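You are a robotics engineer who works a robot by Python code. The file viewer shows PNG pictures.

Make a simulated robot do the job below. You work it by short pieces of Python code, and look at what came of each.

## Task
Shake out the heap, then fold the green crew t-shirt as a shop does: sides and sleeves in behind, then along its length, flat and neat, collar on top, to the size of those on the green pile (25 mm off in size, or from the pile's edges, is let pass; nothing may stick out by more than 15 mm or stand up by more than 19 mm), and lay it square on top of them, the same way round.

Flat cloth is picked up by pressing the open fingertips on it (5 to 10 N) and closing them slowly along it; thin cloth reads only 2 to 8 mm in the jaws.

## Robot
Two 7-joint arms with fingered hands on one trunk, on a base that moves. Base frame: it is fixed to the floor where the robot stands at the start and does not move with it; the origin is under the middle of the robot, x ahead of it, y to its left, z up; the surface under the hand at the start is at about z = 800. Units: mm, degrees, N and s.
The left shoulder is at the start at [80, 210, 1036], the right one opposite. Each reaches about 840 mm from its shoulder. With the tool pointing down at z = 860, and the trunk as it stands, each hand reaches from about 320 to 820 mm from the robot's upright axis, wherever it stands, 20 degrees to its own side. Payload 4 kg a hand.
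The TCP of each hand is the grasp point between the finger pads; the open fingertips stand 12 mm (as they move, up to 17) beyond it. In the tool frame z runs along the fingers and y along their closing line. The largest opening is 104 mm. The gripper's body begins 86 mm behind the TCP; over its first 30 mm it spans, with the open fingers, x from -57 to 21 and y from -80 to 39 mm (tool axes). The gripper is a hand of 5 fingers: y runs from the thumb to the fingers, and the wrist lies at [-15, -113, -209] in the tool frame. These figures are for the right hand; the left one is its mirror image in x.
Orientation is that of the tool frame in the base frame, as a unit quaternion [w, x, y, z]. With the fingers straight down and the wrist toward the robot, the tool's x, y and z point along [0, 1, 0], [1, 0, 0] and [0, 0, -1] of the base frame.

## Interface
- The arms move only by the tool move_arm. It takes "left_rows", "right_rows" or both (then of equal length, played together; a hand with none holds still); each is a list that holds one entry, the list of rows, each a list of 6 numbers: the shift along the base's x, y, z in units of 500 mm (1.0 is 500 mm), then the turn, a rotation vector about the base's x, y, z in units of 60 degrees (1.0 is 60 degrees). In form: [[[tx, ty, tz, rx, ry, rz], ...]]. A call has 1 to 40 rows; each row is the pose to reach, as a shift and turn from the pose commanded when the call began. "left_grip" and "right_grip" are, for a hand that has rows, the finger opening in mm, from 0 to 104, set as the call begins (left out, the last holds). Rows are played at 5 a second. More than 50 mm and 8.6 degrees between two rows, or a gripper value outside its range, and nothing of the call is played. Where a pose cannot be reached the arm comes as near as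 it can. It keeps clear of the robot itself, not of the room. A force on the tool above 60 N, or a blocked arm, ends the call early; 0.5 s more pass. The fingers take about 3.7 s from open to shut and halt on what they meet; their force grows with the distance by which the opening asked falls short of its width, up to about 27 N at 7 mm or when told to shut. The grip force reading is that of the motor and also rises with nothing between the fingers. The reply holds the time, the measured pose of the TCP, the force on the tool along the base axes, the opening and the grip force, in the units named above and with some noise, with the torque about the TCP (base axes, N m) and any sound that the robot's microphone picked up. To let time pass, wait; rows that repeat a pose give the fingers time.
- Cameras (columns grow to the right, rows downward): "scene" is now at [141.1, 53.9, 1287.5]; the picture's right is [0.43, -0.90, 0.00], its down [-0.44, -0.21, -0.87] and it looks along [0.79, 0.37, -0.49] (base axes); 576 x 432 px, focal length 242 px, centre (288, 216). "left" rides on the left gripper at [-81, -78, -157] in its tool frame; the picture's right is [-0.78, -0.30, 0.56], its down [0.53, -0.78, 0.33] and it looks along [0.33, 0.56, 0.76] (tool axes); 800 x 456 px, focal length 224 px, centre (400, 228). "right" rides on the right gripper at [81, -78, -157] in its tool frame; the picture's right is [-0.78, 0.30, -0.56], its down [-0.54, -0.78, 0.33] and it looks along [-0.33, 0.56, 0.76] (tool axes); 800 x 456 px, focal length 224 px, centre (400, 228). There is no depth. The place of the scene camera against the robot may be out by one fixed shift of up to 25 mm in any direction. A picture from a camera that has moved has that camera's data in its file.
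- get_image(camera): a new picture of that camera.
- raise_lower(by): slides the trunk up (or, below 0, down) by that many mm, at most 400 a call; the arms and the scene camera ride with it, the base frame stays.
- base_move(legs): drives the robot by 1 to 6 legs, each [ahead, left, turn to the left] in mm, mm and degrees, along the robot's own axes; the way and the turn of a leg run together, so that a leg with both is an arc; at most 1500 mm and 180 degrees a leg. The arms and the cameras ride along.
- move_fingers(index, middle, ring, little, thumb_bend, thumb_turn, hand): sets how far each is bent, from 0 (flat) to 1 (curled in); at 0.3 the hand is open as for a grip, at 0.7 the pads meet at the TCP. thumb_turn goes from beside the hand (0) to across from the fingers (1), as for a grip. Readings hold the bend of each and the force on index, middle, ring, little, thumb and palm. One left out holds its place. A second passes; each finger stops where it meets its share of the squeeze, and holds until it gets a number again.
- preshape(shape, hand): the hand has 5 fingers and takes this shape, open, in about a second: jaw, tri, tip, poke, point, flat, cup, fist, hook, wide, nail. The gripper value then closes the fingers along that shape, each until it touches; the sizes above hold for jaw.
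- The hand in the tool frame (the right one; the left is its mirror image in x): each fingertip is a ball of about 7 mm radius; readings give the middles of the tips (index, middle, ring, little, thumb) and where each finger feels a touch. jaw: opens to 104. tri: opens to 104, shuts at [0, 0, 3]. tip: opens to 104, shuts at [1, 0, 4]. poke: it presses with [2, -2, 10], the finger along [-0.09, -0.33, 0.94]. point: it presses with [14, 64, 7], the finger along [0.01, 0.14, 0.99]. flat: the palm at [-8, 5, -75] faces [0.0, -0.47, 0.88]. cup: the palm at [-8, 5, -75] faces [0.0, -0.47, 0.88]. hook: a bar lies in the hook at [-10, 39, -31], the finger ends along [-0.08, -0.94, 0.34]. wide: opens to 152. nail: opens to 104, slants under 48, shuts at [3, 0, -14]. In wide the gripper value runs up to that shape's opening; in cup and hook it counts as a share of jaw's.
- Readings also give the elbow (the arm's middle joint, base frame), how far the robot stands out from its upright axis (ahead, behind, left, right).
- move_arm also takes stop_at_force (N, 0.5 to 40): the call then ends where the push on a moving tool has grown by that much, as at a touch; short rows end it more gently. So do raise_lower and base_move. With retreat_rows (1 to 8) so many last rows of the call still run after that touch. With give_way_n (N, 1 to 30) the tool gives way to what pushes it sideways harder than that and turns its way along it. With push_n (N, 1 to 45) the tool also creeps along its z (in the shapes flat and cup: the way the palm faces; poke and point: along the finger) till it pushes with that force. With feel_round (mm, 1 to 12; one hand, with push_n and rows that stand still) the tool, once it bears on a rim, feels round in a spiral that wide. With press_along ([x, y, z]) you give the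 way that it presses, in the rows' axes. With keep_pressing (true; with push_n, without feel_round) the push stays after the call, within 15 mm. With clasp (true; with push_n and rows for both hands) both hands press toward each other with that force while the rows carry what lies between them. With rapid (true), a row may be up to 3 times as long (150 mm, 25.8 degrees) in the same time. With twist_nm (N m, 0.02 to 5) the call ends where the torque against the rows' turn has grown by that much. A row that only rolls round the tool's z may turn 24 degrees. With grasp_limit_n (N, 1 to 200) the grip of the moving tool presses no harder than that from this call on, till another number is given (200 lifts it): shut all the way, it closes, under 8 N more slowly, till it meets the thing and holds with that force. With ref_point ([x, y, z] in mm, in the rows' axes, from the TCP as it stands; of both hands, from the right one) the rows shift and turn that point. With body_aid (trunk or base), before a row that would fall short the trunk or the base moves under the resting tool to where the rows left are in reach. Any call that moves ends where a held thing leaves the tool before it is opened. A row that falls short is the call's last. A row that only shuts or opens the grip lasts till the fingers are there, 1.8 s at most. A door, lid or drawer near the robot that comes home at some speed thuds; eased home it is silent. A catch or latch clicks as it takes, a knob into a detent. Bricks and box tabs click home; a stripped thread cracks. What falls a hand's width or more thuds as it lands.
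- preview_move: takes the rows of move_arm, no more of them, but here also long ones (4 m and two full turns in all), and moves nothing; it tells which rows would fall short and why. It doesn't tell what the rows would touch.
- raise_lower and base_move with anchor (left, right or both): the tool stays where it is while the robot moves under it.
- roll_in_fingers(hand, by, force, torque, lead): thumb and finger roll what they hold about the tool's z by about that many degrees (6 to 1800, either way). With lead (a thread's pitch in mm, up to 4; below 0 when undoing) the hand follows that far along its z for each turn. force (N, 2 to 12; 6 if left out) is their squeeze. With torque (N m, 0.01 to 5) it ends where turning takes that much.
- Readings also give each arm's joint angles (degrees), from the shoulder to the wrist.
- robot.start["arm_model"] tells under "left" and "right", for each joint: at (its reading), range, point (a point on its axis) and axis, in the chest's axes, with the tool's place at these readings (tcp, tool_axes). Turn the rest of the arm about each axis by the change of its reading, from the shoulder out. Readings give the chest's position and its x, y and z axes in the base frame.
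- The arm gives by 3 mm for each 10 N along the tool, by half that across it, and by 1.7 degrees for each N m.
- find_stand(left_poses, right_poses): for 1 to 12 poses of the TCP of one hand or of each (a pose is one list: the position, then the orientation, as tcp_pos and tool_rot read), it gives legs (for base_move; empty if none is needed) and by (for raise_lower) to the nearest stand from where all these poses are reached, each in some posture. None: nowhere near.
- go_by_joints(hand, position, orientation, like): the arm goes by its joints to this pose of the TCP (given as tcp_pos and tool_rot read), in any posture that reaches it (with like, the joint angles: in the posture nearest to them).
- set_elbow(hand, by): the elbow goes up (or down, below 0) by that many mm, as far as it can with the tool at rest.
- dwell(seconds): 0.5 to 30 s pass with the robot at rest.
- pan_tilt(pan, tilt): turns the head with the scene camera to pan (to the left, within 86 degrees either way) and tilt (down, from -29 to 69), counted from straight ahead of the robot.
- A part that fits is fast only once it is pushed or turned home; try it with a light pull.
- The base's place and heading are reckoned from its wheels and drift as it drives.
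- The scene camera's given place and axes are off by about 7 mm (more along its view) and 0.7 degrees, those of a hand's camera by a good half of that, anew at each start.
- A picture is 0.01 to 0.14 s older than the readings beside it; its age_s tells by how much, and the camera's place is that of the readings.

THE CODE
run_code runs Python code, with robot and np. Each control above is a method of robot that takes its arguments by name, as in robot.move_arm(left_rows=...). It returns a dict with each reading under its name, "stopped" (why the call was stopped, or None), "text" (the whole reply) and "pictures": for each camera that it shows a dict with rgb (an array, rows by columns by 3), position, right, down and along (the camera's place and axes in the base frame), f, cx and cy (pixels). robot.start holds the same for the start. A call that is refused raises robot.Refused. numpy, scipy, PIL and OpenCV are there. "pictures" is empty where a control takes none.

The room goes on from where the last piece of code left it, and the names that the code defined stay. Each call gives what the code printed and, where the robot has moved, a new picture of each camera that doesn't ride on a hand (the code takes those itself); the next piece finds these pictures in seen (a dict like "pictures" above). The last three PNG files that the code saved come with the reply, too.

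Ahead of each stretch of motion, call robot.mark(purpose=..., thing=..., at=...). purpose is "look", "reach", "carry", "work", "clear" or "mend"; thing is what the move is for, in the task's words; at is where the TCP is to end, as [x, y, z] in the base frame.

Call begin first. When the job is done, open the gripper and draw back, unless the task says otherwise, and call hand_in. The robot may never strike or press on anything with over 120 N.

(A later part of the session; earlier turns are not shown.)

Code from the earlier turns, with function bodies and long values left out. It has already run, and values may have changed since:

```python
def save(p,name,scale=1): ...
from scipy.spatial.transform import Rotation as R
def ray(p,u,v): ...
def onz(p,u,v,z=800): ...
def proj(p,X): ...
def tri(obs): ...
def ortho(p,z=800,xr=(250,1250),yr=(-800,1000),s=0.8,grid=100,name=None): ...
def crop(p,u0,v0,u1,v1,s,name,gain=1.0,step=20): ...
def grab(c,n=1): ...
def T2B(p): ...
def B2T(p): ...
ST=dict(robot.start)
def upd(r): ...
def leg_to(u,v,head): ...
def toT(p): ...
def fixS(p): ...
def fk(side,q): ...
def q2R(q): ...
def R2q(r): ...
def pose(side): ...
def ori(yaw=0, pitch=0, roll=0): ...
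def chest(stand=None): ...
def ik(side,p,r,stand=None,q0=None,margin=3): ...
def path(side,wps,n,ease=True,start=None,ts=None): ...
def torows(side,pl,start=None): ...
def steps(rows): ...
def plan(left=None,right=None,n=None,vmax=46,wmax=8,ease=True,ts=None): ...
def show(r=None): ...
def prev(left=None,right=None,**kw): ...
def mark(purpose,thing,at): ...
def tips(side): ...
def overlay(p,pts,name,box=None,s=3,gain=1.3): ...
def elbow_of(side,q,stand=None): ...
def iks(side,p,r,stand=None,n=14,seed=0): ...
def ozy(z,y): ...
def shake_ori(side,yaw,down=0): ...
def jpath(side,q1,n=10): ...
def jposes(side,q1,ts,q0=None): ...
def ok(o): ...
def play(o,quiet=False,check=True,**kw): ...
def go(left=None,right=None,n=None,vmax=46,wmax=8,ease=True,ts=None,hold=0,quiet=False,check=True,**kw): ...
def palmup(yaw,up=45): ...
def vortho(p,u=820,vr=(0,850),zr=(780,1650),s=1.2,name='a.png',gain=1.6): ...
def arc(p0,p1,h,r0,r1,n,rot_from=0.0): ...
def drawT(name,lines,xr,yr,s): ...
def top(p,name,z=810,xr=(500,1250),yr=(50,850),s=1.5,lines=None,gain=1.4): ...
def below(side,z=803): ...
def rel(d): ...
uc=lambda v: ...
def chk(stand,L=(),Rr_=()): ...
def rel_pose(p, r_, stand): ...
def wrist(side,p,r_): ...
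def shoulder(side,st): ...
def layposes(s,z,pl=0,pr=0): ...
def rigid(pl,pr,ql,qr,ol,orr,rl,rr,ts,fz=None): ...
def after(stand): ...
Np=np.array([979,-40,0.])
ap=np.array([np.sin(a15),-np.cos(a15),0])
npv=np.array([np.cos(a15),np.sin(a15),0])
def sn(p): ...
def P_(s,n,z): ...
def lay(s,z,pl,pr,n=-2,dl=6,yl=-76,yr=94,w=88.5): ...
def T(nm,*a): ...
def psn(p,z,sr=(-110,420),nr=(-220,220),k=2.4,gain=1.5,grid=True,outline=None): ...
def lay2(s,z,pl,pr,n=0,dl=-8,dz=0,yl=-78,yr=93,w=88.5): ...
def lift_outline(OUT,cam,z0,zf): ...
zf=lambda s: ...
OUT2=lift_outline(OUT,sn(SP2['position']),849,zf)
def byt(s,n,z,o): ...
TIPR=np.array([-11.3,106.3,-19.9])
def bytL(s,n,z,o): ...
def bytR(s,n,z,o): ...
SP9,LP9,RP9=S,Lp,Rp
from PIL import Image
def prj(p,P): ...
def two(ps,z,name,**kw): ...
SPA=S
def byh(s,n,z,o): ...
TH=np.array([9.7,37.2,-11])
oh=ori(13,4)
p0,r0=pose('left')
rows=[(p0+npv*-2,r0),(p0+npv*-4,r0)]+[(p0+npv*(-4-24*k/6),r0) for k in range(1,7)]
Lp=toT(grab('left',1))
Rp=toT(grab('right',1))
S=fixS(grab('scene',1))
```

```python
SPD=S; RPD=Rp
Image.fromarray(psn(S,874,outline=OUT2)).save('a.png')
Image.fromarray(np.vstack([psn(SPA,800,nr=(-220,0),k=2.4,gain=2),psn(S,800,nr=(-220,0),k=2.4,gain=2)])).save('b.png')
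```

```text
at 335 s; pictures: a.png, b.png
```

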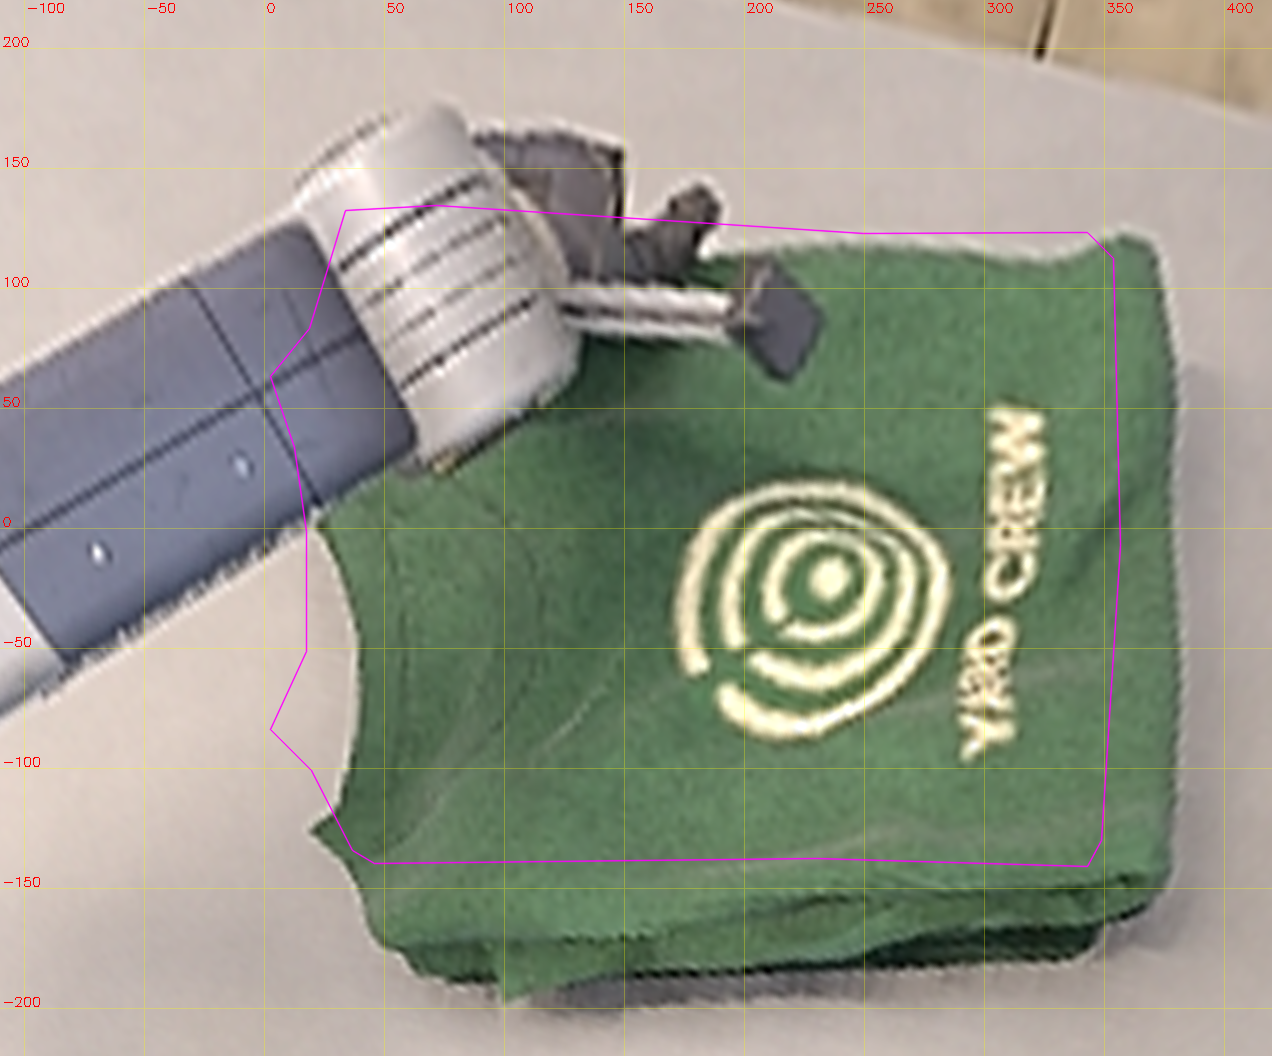

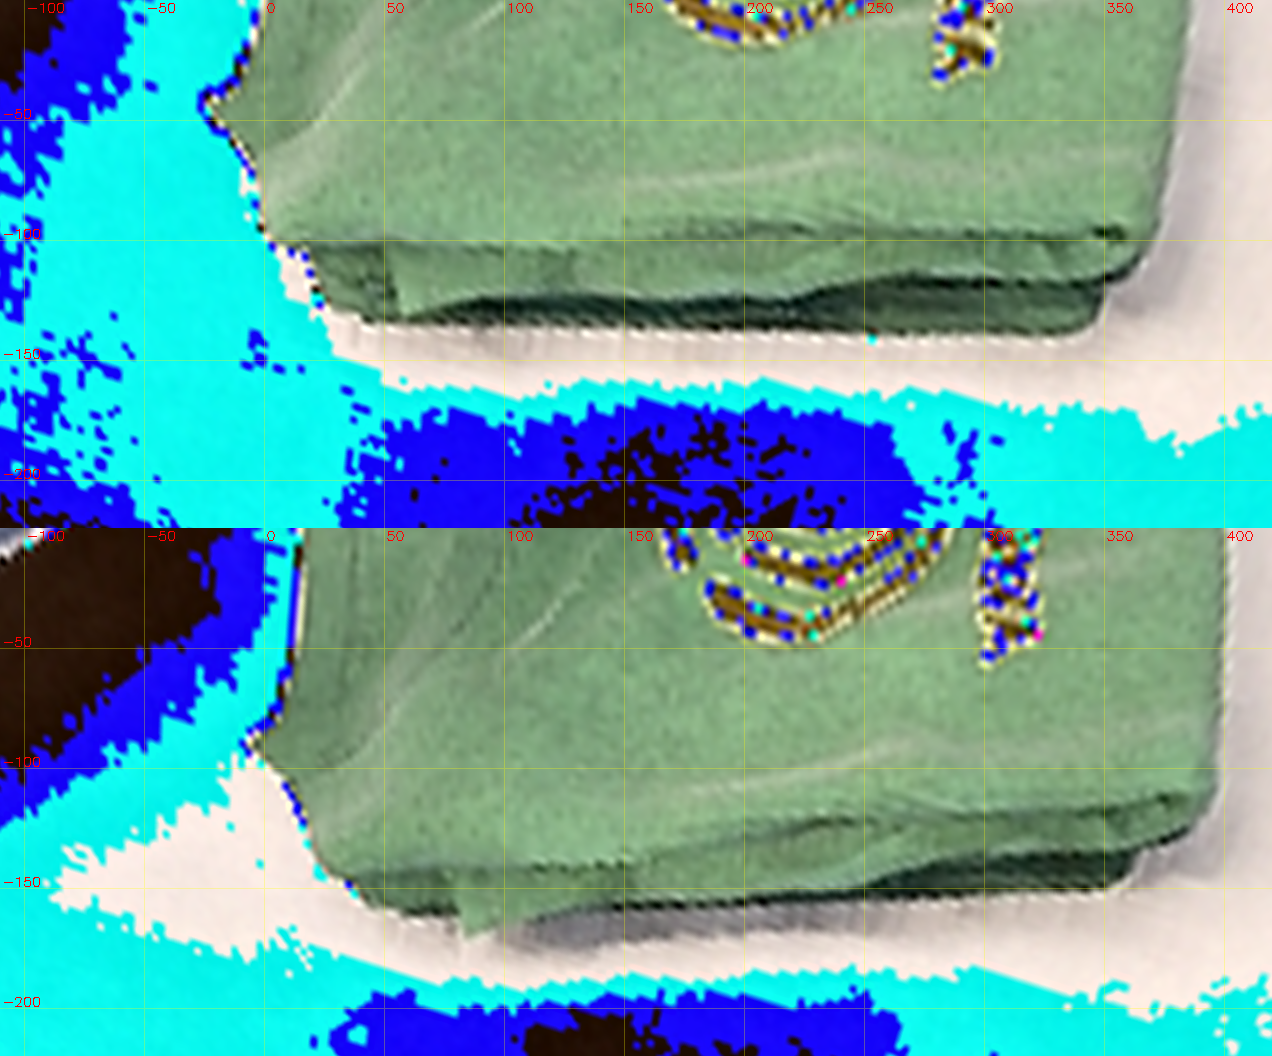

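```python
Rp=toT(grab('right',4)); RPD=Rp
def gam(p,g=0.6):
    q=dict(p); q['rgb']=(255*(p['rgb']/255.)**g).astype(np.uint8); return q
a=crop(gam(RP9),215,130,420,230,7,None,1.3,step=10); b=crop(gam(Rp),215,130,420,230,7,None,1.3,step=10)
Image.fromarray(np.vstack([a,b])).save('a.png')
a=crop(gam(RP9),150,10,250,170,7,None,1.3,step=10); b=crop(gam(Rp),150,10,250,170,7,None,1.3,step=10)
Image.fromarray(np.hstack([a,b])).save('b.png')
S=fixS(grab('scene',4)); SPD=S
a=crop(gam(SP9),160,225,325,295,9,None,1.3,step=10); b=crop(gam(S),160,225,325,295,9,None,1.3,step=10)
Image.fromarray(np.vstack([a,b])).save('c.png')
```

```text
at 335 s; pictures: a.png, b.png, c.png
```

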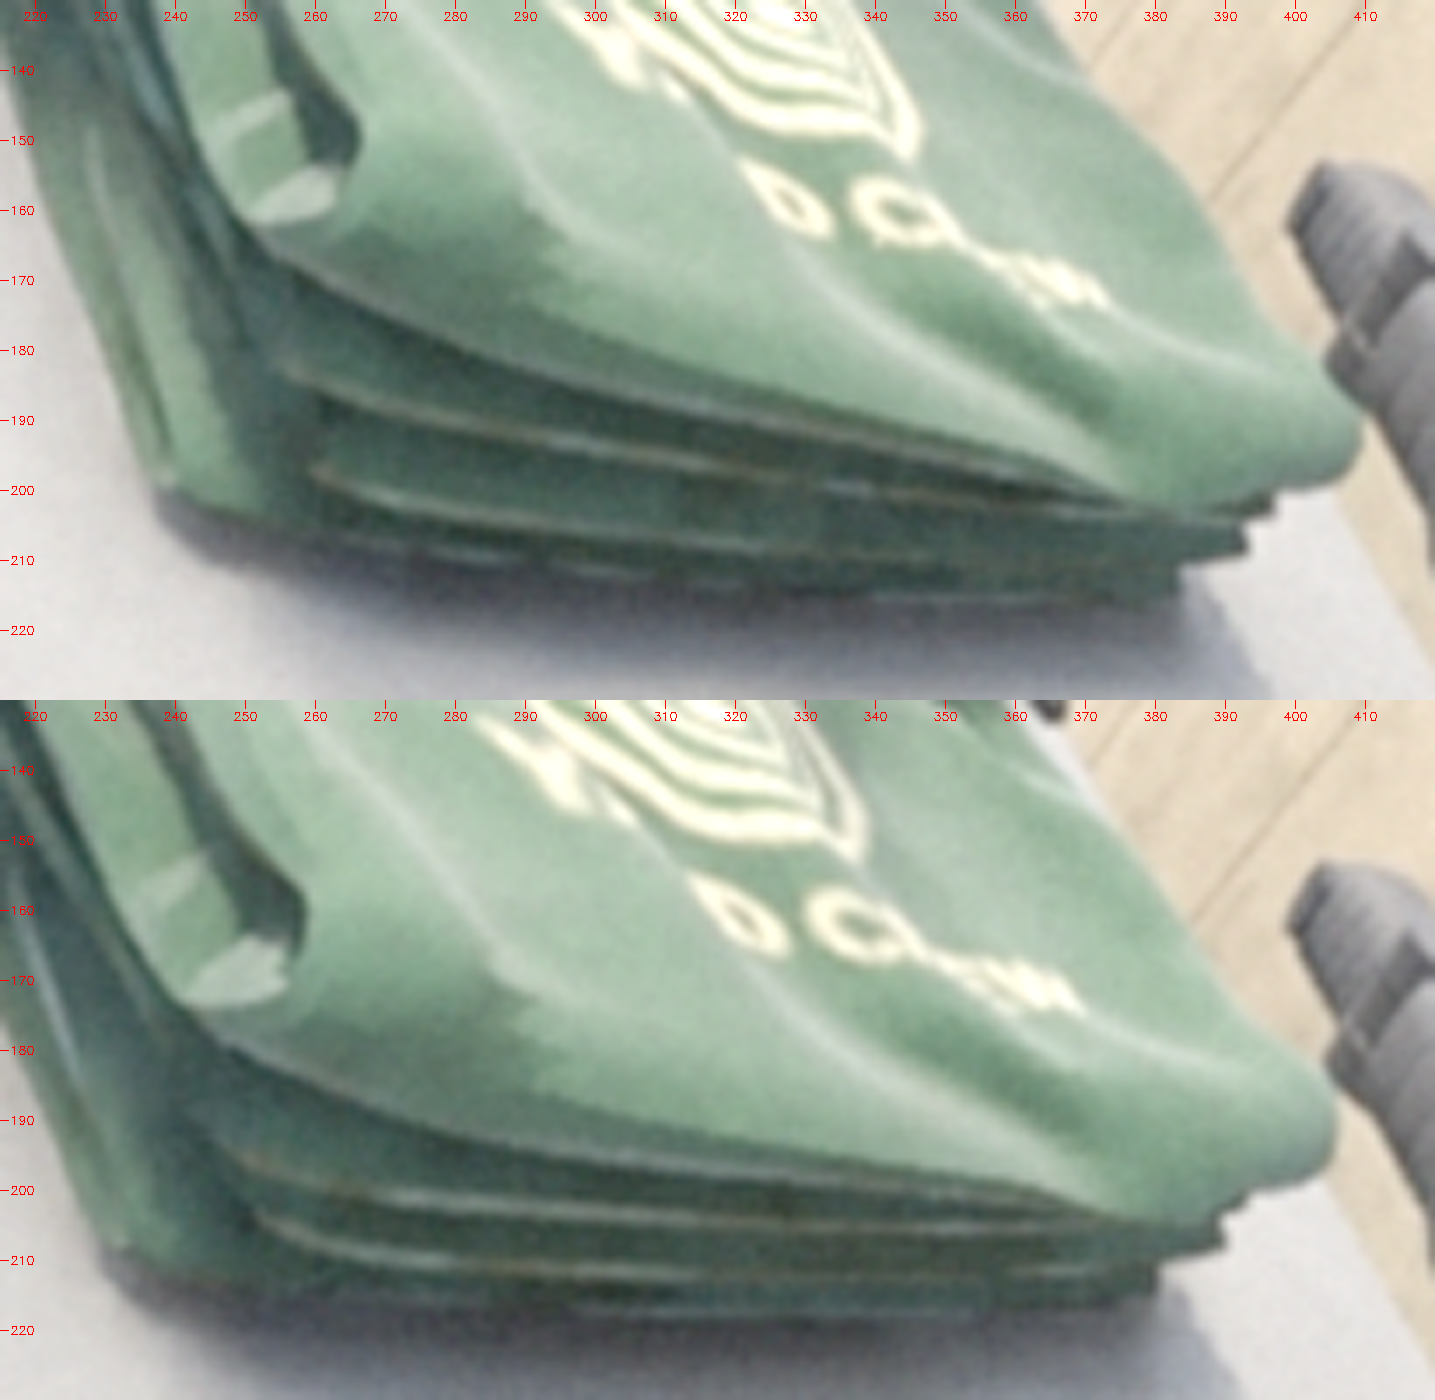

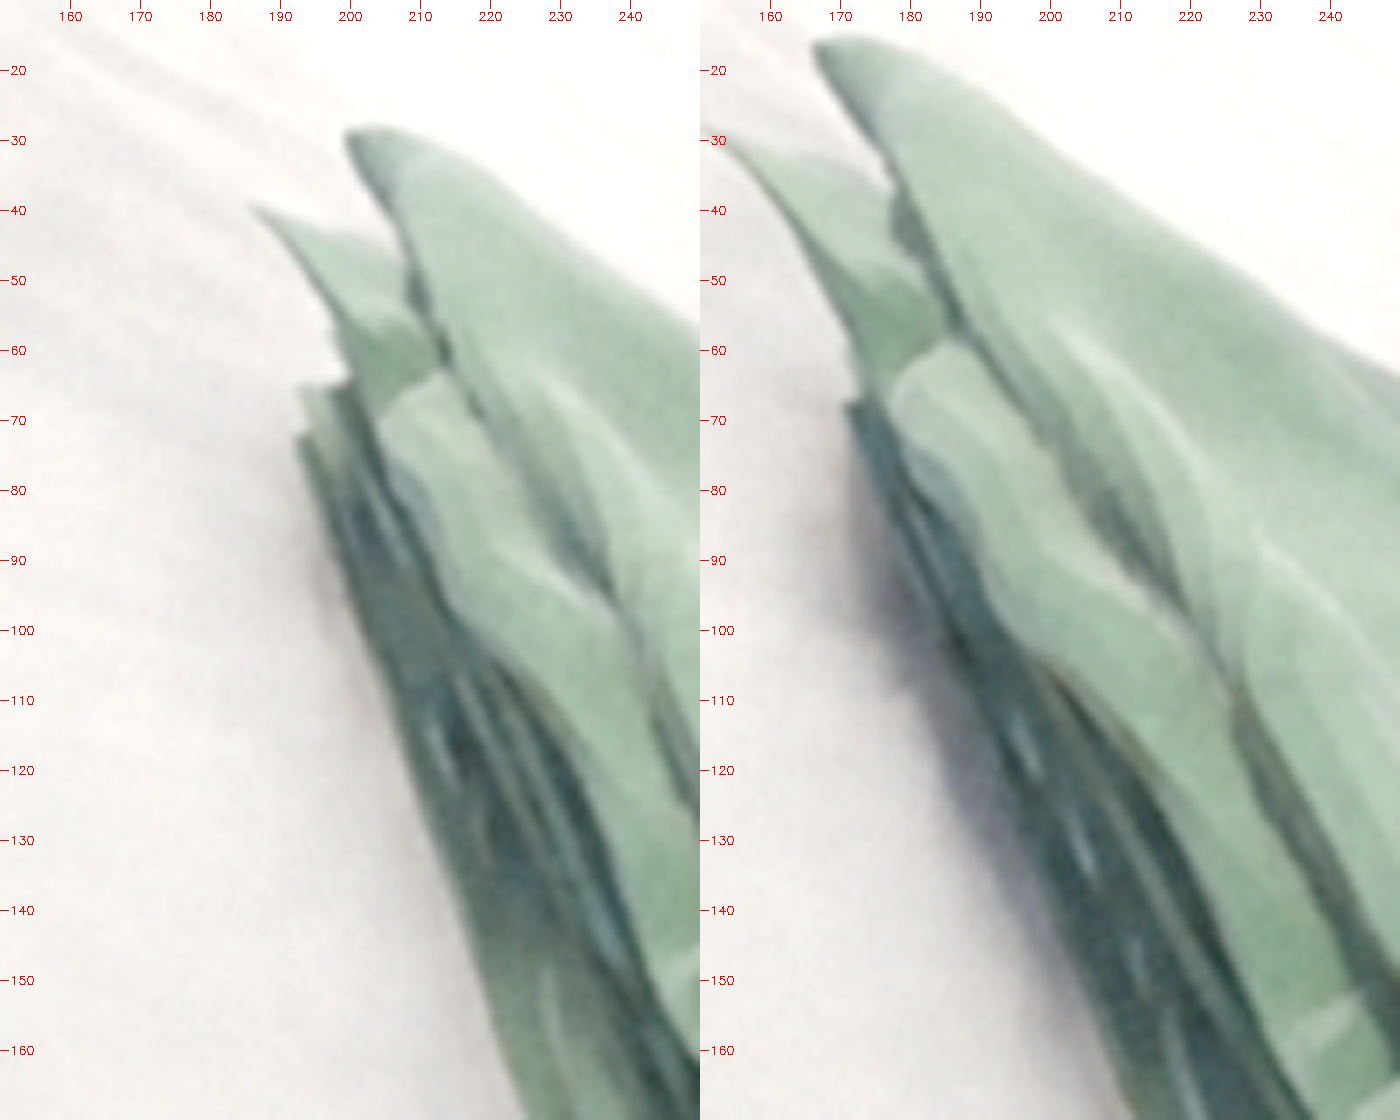

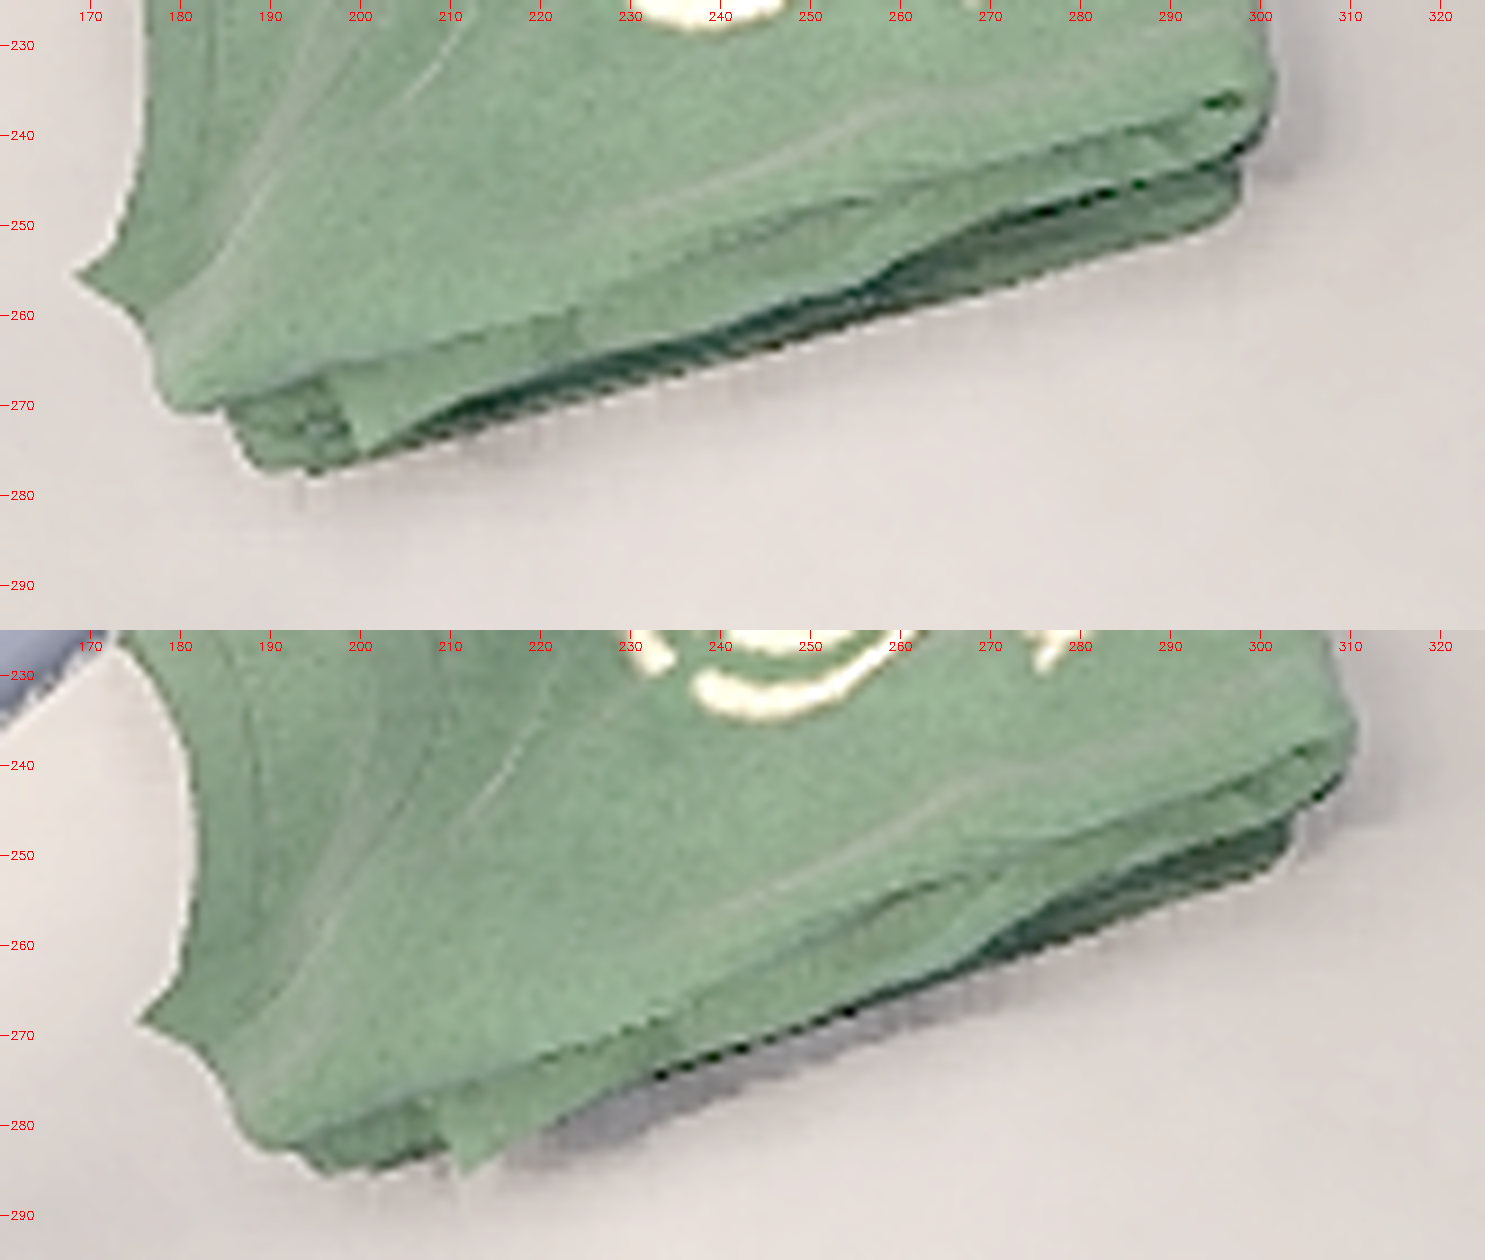

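```python
def mv(nm,pa,a,pb,b,z):
    A=sn(onz(pa,*a,z));B=sn(onz(pb,*b,z));print(nm,A[:2],'->',B[:2],(B-A)[:2]);return A[:2],B[:2]
mv('R bottom near fold',RP9,(237,199),RPD,(229.5,208.5),805)
mv('R bottom far fold',RP9,(383.5,215),RPD,(380.5,214.5),803)
mv('R mid far fold',RP9,(393.3,209),RPD,(390,208),822)
mv('R top far fold',RP9,(397.2,203),RPD,(393.3,202),841)
mv('R mid near fold',RP9,(259,196.5),RPD,(251.5,203),822)
mv('R bottom near sh',RP9,(192.5,72),RPD,(170.8,67.5),808)
mv('R top near sh',RP9,(186,39),RPD,(153.5,29),858)
mv('R my shoulder',RP9,(199.5,29),RPD,(166.3,16.5),880)
mv('R my hem corner',RP9,(204.3,70),RPD,(177,67),864)
mv('R my loop',RP9,(250,160),RPD,(241,172),866)
mv('S bottom fold',SP9,(297.5,249),SPD,(302.8,251),808)
mv('S bottom sh',SP9,(195,278),SPD,(202,285.5),808)
mv('S sh2',SP9,(189,277.3),SPD,(196,285.5),815)
mv('S neck',SP9,(168.5,255.5),SPD,(175.5,268.3),868)
mv('S hem c',SP9,(200,275.5),SPD,(212,285.3),862)
mv('S loop',SP9,(296,236.5),SPD,(305,238.3),880)
print(sn(SP9['position']),sn(SPD['position']))
```

```text
R bottom near fold [ 331.7 -143.7] -> [ 348.4 -154.9] [ 16.7 -11.2]
R bottom far fold [342.9 133. ] -> [342.1 123.3] [-0.8 -9.7]
R mid far fold [340.8 151.9] -> [338.8 141.3] [ -2.  -10.6]
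R top far fold [340.7 146.7] -> [339.4 133.4] [ -1.3 -13.3]
R mid near fold [ 341.7 -127.3] -> [ 354.  -138.8] [ 12.3 -11.5]
R bottom near sh [  38.5 -140.2] -> [  55.3 -168.1] [ 16.8 -27.9]
R top near sh [  53.6 -158. ] -> [  76.7 -193.2] [ 23.1 -35.2]
R my shoulder [  51.8 -146.1] -> [  75.  -183.6] [ 23.2 -37.5]
R my hem corner [ 149.8 -154.4] -> [ 175.8 -184.2] [ 26.  -29.8]
R my loop [ 332.7 -147.9] -> [ 355.9 -161.9] [ 23.2 -14. ]
S bottom fold [ 341.9 -141.8] -> [ 354.5 -153. ] [ 12.6 -11.2]
S bottom sh [  45.1 -138.1] -> [  61.2 -165.2] [ 16.1 -27.1]
S sh2 [  31.6 -134.1] -> [  47.7 -163. ] [ 16.1 -28.9]
S neck [  1.9 -81. ] -> [  17.4 -123. ] [ 15.5 -42. ]
S hem c [  72.8 -157.9] -> [  98.5 -192.6] [ 25.7 -34.7]
S loop [ 337.2 -135.6] -> [ 358.4 -148.6] [ 21.2 -13. ]
[ 226.  -412.1 1465.4] [ 226.3 -412.3 1464.4]
at 335 s; pictures: none, as the robot has not moved
```

```python
Np0,ap0,npv0=Np.copy(),ap.copy(),npv.copy()
def fit2(A,B):
    A=np.array(A,float);B=np.array(B,float);a=A-A.mean(0);b=B-B.mean(0)
    th=np.arctan2((a[:,0]*b[:,1]-a[:,1]*b[:,0]).sum(),(a*b).sum());M=np.array([[np.cos(th),-np.sin(th)],[np.sin(th),np.cos(th)]])
    t=B.mean(0)-M@A.mean(0);print('rot',np.degrees(th).round(2),'centre shift',(M@[180,-4]+t-[180,-4]).round(1),'res',np.abs(A@M.T+t-B).max().round(1));return th,t
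def setframe(th,t):
    global Np,ap,npv
    Np=Np0+ap0*t[0]+npv0*t[1];ap=ap0*np.cos(th)+npv0*np.sin(th);npv=-ap0*np.sin(th)+npv0*np.cos(th)
th1,t1=fit2([(1.9,-81),(72.8,-157.9),(337.2,-135.6),(340.7,146.7),(53.6,-158)],[(17.4,-123),(98.5,-192.6),(358.4,-148.6),(339.4,133.4),(76.7,-193.2)])
fit2([(341.9,-141.8),(45.1,-138.1),(342.9,133),(38.5,-140.2)],[(354.5,-153),(61.2,-165.2),(342.1,123.3),(55.3,-168.1)])
setframe(th1,t1)
print(np.array([sn(t) for t in tips('left')]))
oh=ori(16,4)
mark('mend','far flap of the hem half of the green t-shirt, drawn in',byh(127,118,873,oh)[0])
r=go(left=[byh(127,136,874.5,oh),byh(127,128,874.5,oh),byh(127,117,874,oh)],n=6,hold=1)
print(np.array([sn(t) for t in tips('left')]))
Lp=toT(grab('left',1)); Rp=toT(grab('right',1)); S=fixS(grab('scene',1))
Image.fromarray(Lp['rgb']).resize((1600,912),Image.LANCZOS).save('a.png')
crop(Rp,150,10,430,240,5,'b.png',1.5)
Image.fromarray(psn(S,874,outline=OUT2)).save('c.png')
```

```text
rot 4.72 centre shift [ 10.8 -26.3] res 2.2
rot 3.3 centre shift [  7.3 -19.8] res 2.4
[[143.7 127.9 872.8]
 [126.1 134.  866.2]
 [107.3 129.4 871. ]
 [ 86.5 121.4 884.5]
 [186.4 137.1 898.5]]
t 336.8 stopped None
left [1059.4 -162.9  856.7] z [0.06, 0.01, -1.0] y [0.96, 0.27, 0.06] F [2.6 1.2 1.7] open 40.0 grip 0.1 ff [0.0, 0.1, 0.0, 0.0, 0.1, 0.0] q [6.0, 60.0, -88.0, 63.0, 25.0, -56.0, 65.0]
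right [1016.7 -568.2  919.8] z [0.22, 0.38, -0.9] y [0.45, 0.78, 0.43] F [-1.   1.2  1.7] open 0.0 grip 0.1 ff [0.0, 0.1, 0.1, 0.1, 0.0, 0.0] q [63.0, 14.0, 1.0, 90.0, 65.0, -104.0, -81.0]
chest [ 506.1 -377.4 1261.1]
["left joints allow a turn about the tool's z of: [40.0, -70.0]"]
[[145.9 107.7 876. ]
 [127.6 112.6 869.7]
 [109.5 107.5 873.8]
 [ 88.9  98.8 887.4]
 [187.9 119.5 901.7]]
at 337 s; pictures: scene, a.png, b.png, c.png
```

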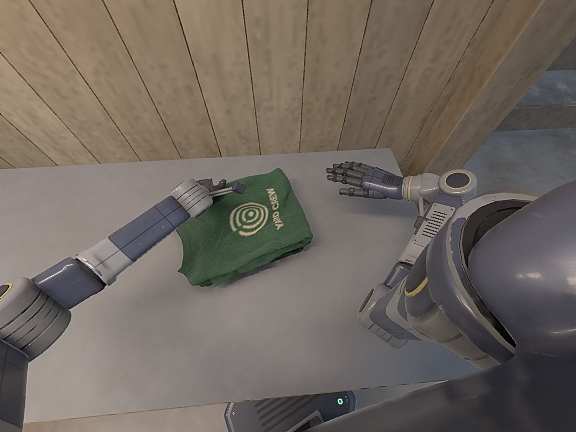

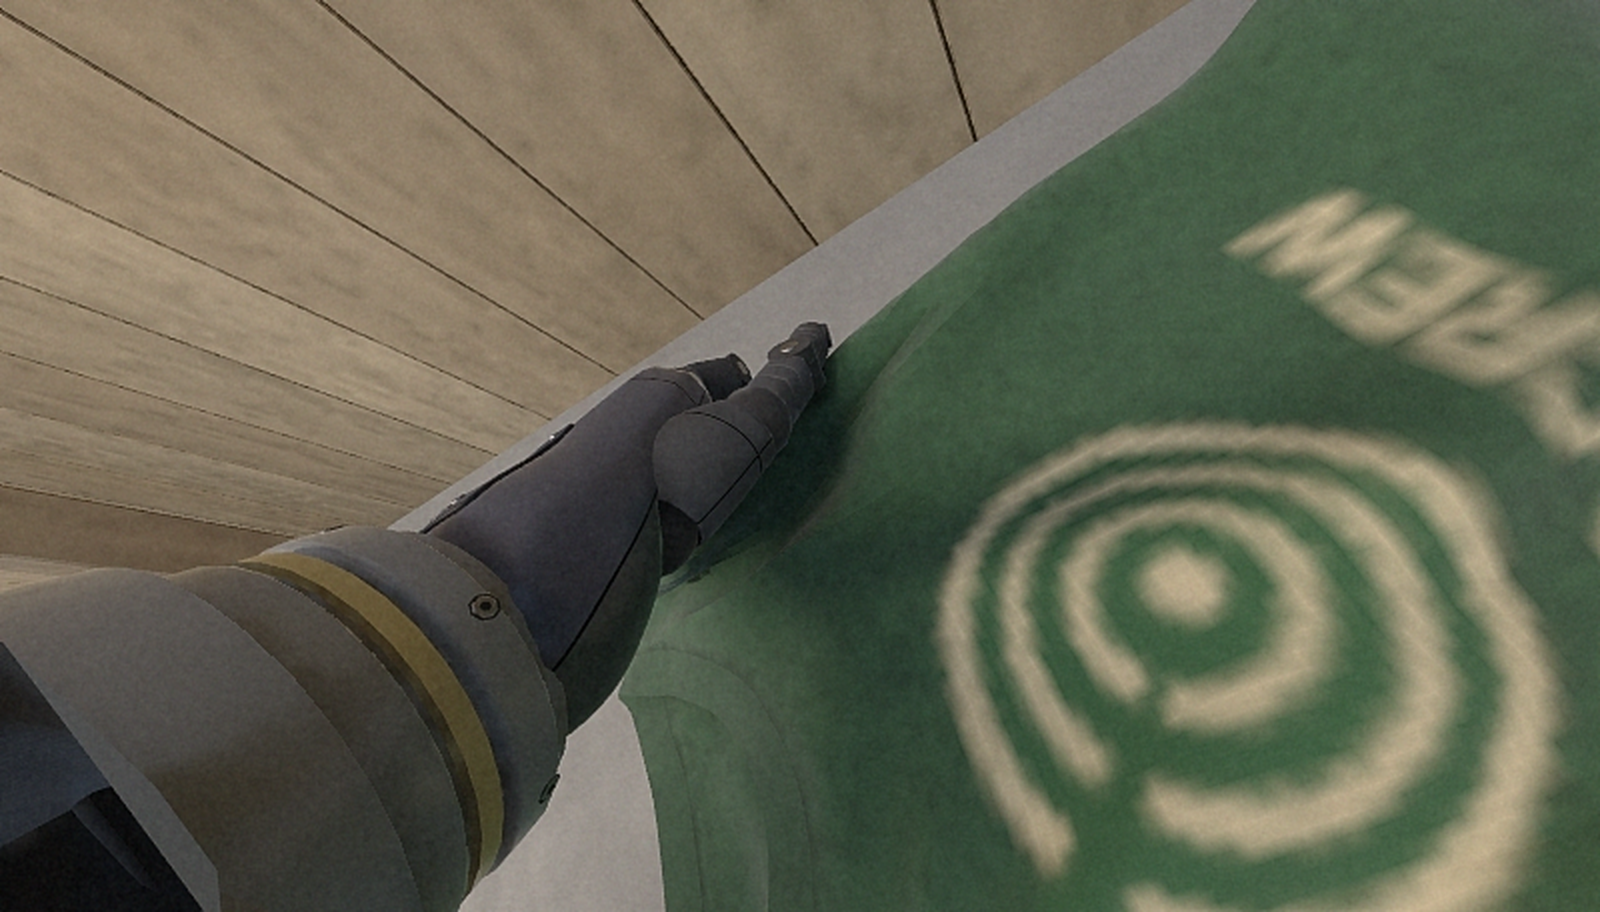

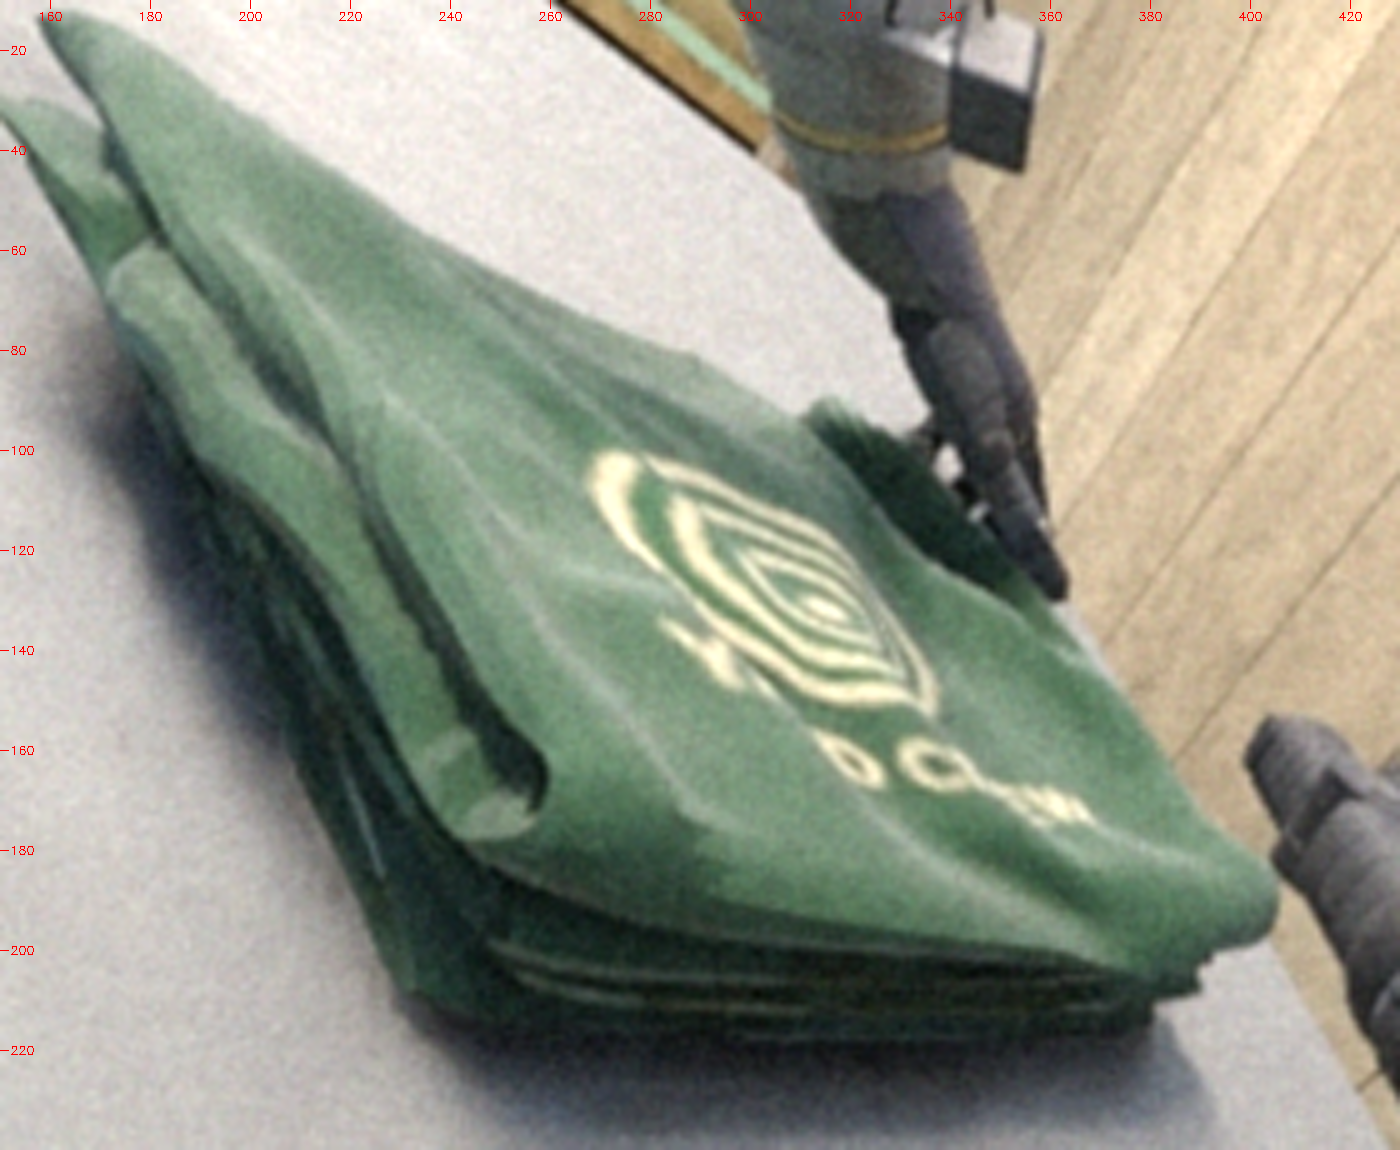

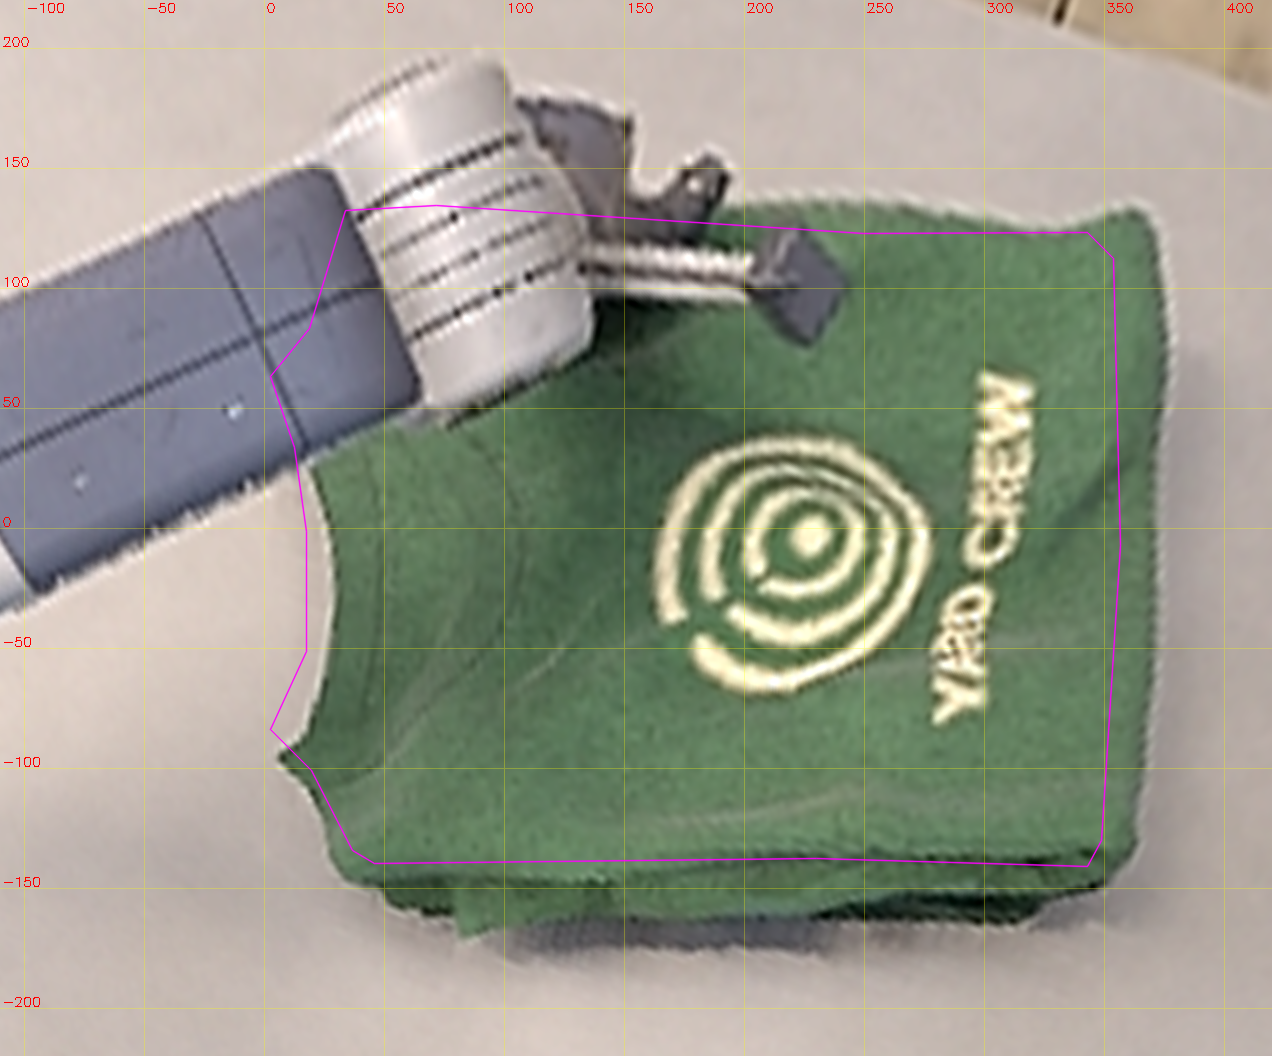

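```python
SPE=fixS(grab('scene',3)); RPE=toT(grab('right',2))
setframe(0,(0,0))
a=crop(gam(SPE),160,225,325,295,9,None,1.3,step=10); b=crop(gam(RPE),215,130,420,230,7,None,1.3,step=10)
Image.fromarray(a).save('a.png');Image.fromarray(b).save('b.png')
crop(gam(RPE),130,0,230,170,7,'c.png',1.3,step=10)
print(np.array(ST['right_fingertips']), TIPR)
fT=np.array([0,0.883,0.469]);pT=np.array([0,-0.469,0.883])
def sideo(phi,dyaw=0,lean=0):
    Z=np.array([0,0,1.]);c,s_=np.cos(np.radians(phi)),np.sin(np.radians(phi))
    f=-ap*c-Z*s_;pn=-npv;x=np.cross(f,pn)
    Mw=np.c_[x,f,pn];Mt=np.c_[[1,0,0],fT,pT]
    return R.from_euler('z',dyaw,degrees=True)*R.from_rotvec(ap*np.radians(lean))*R.from_matrix(Mw@Mt.T)
for phi in (30,45,60):
    o=sideo(phi,5)
    chk(None,(),[bytR(135,-215,815,o),bytR(110,-150,815,sideo(phi))])
```

```text
[[ 12.   96.3 -25. ]
 [ -9.5 106.  -18.8]
 [-32.8  97.  -24.1]
 [-55.1  76.4 -35.5]
 [ 40.8  56.8 -46.7]] [-11.3 106.3 -19.9]
   right [ 766.  -312.6  867.1] err 0.0 [35.0, 4.0, -31.0, 81.0, 61.0, -111.0, -4.0] elbow [ 671.2 -546.   960. ]
   right [ 814.9 -267.8  867.1] err 0.0 [27.0, 14.0, -31.0, 72.0, 68.0, -101.0, 1.0] elbow [ 722.6 -547.   965.2]
   right [ 760.6 -297.8  882.8] err 0.0 [44.0, 8.0, -52.0, 91.0, 56.0, -109.0, 14.0] elbow [ 689.5 -559.4  961.6]
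   right [ 810.8 -252.6  882.8] err 0.0 [33.0, 20.0, -49.0, 80.0, 65.0, -98.0, 21.0] elbow [ 753.3 -561.4  973.6]
   right [ 754.  -279.6  893.9] err 0.0 [35.0, 16.0, -58.0, 95.0, 53.0, -108.0, 35.0] elbow [ 735.9 -563.8  969.2]
   right [ 805.8 -233.9  893.9] err 0.0 [24.0, 28.0, -52.0, 83.0, 61.0, -100.0, 39.0] elbow [ 794.9 -548.3  988.6]
at 337 s; pictures: a.png, b.png, c.png
```

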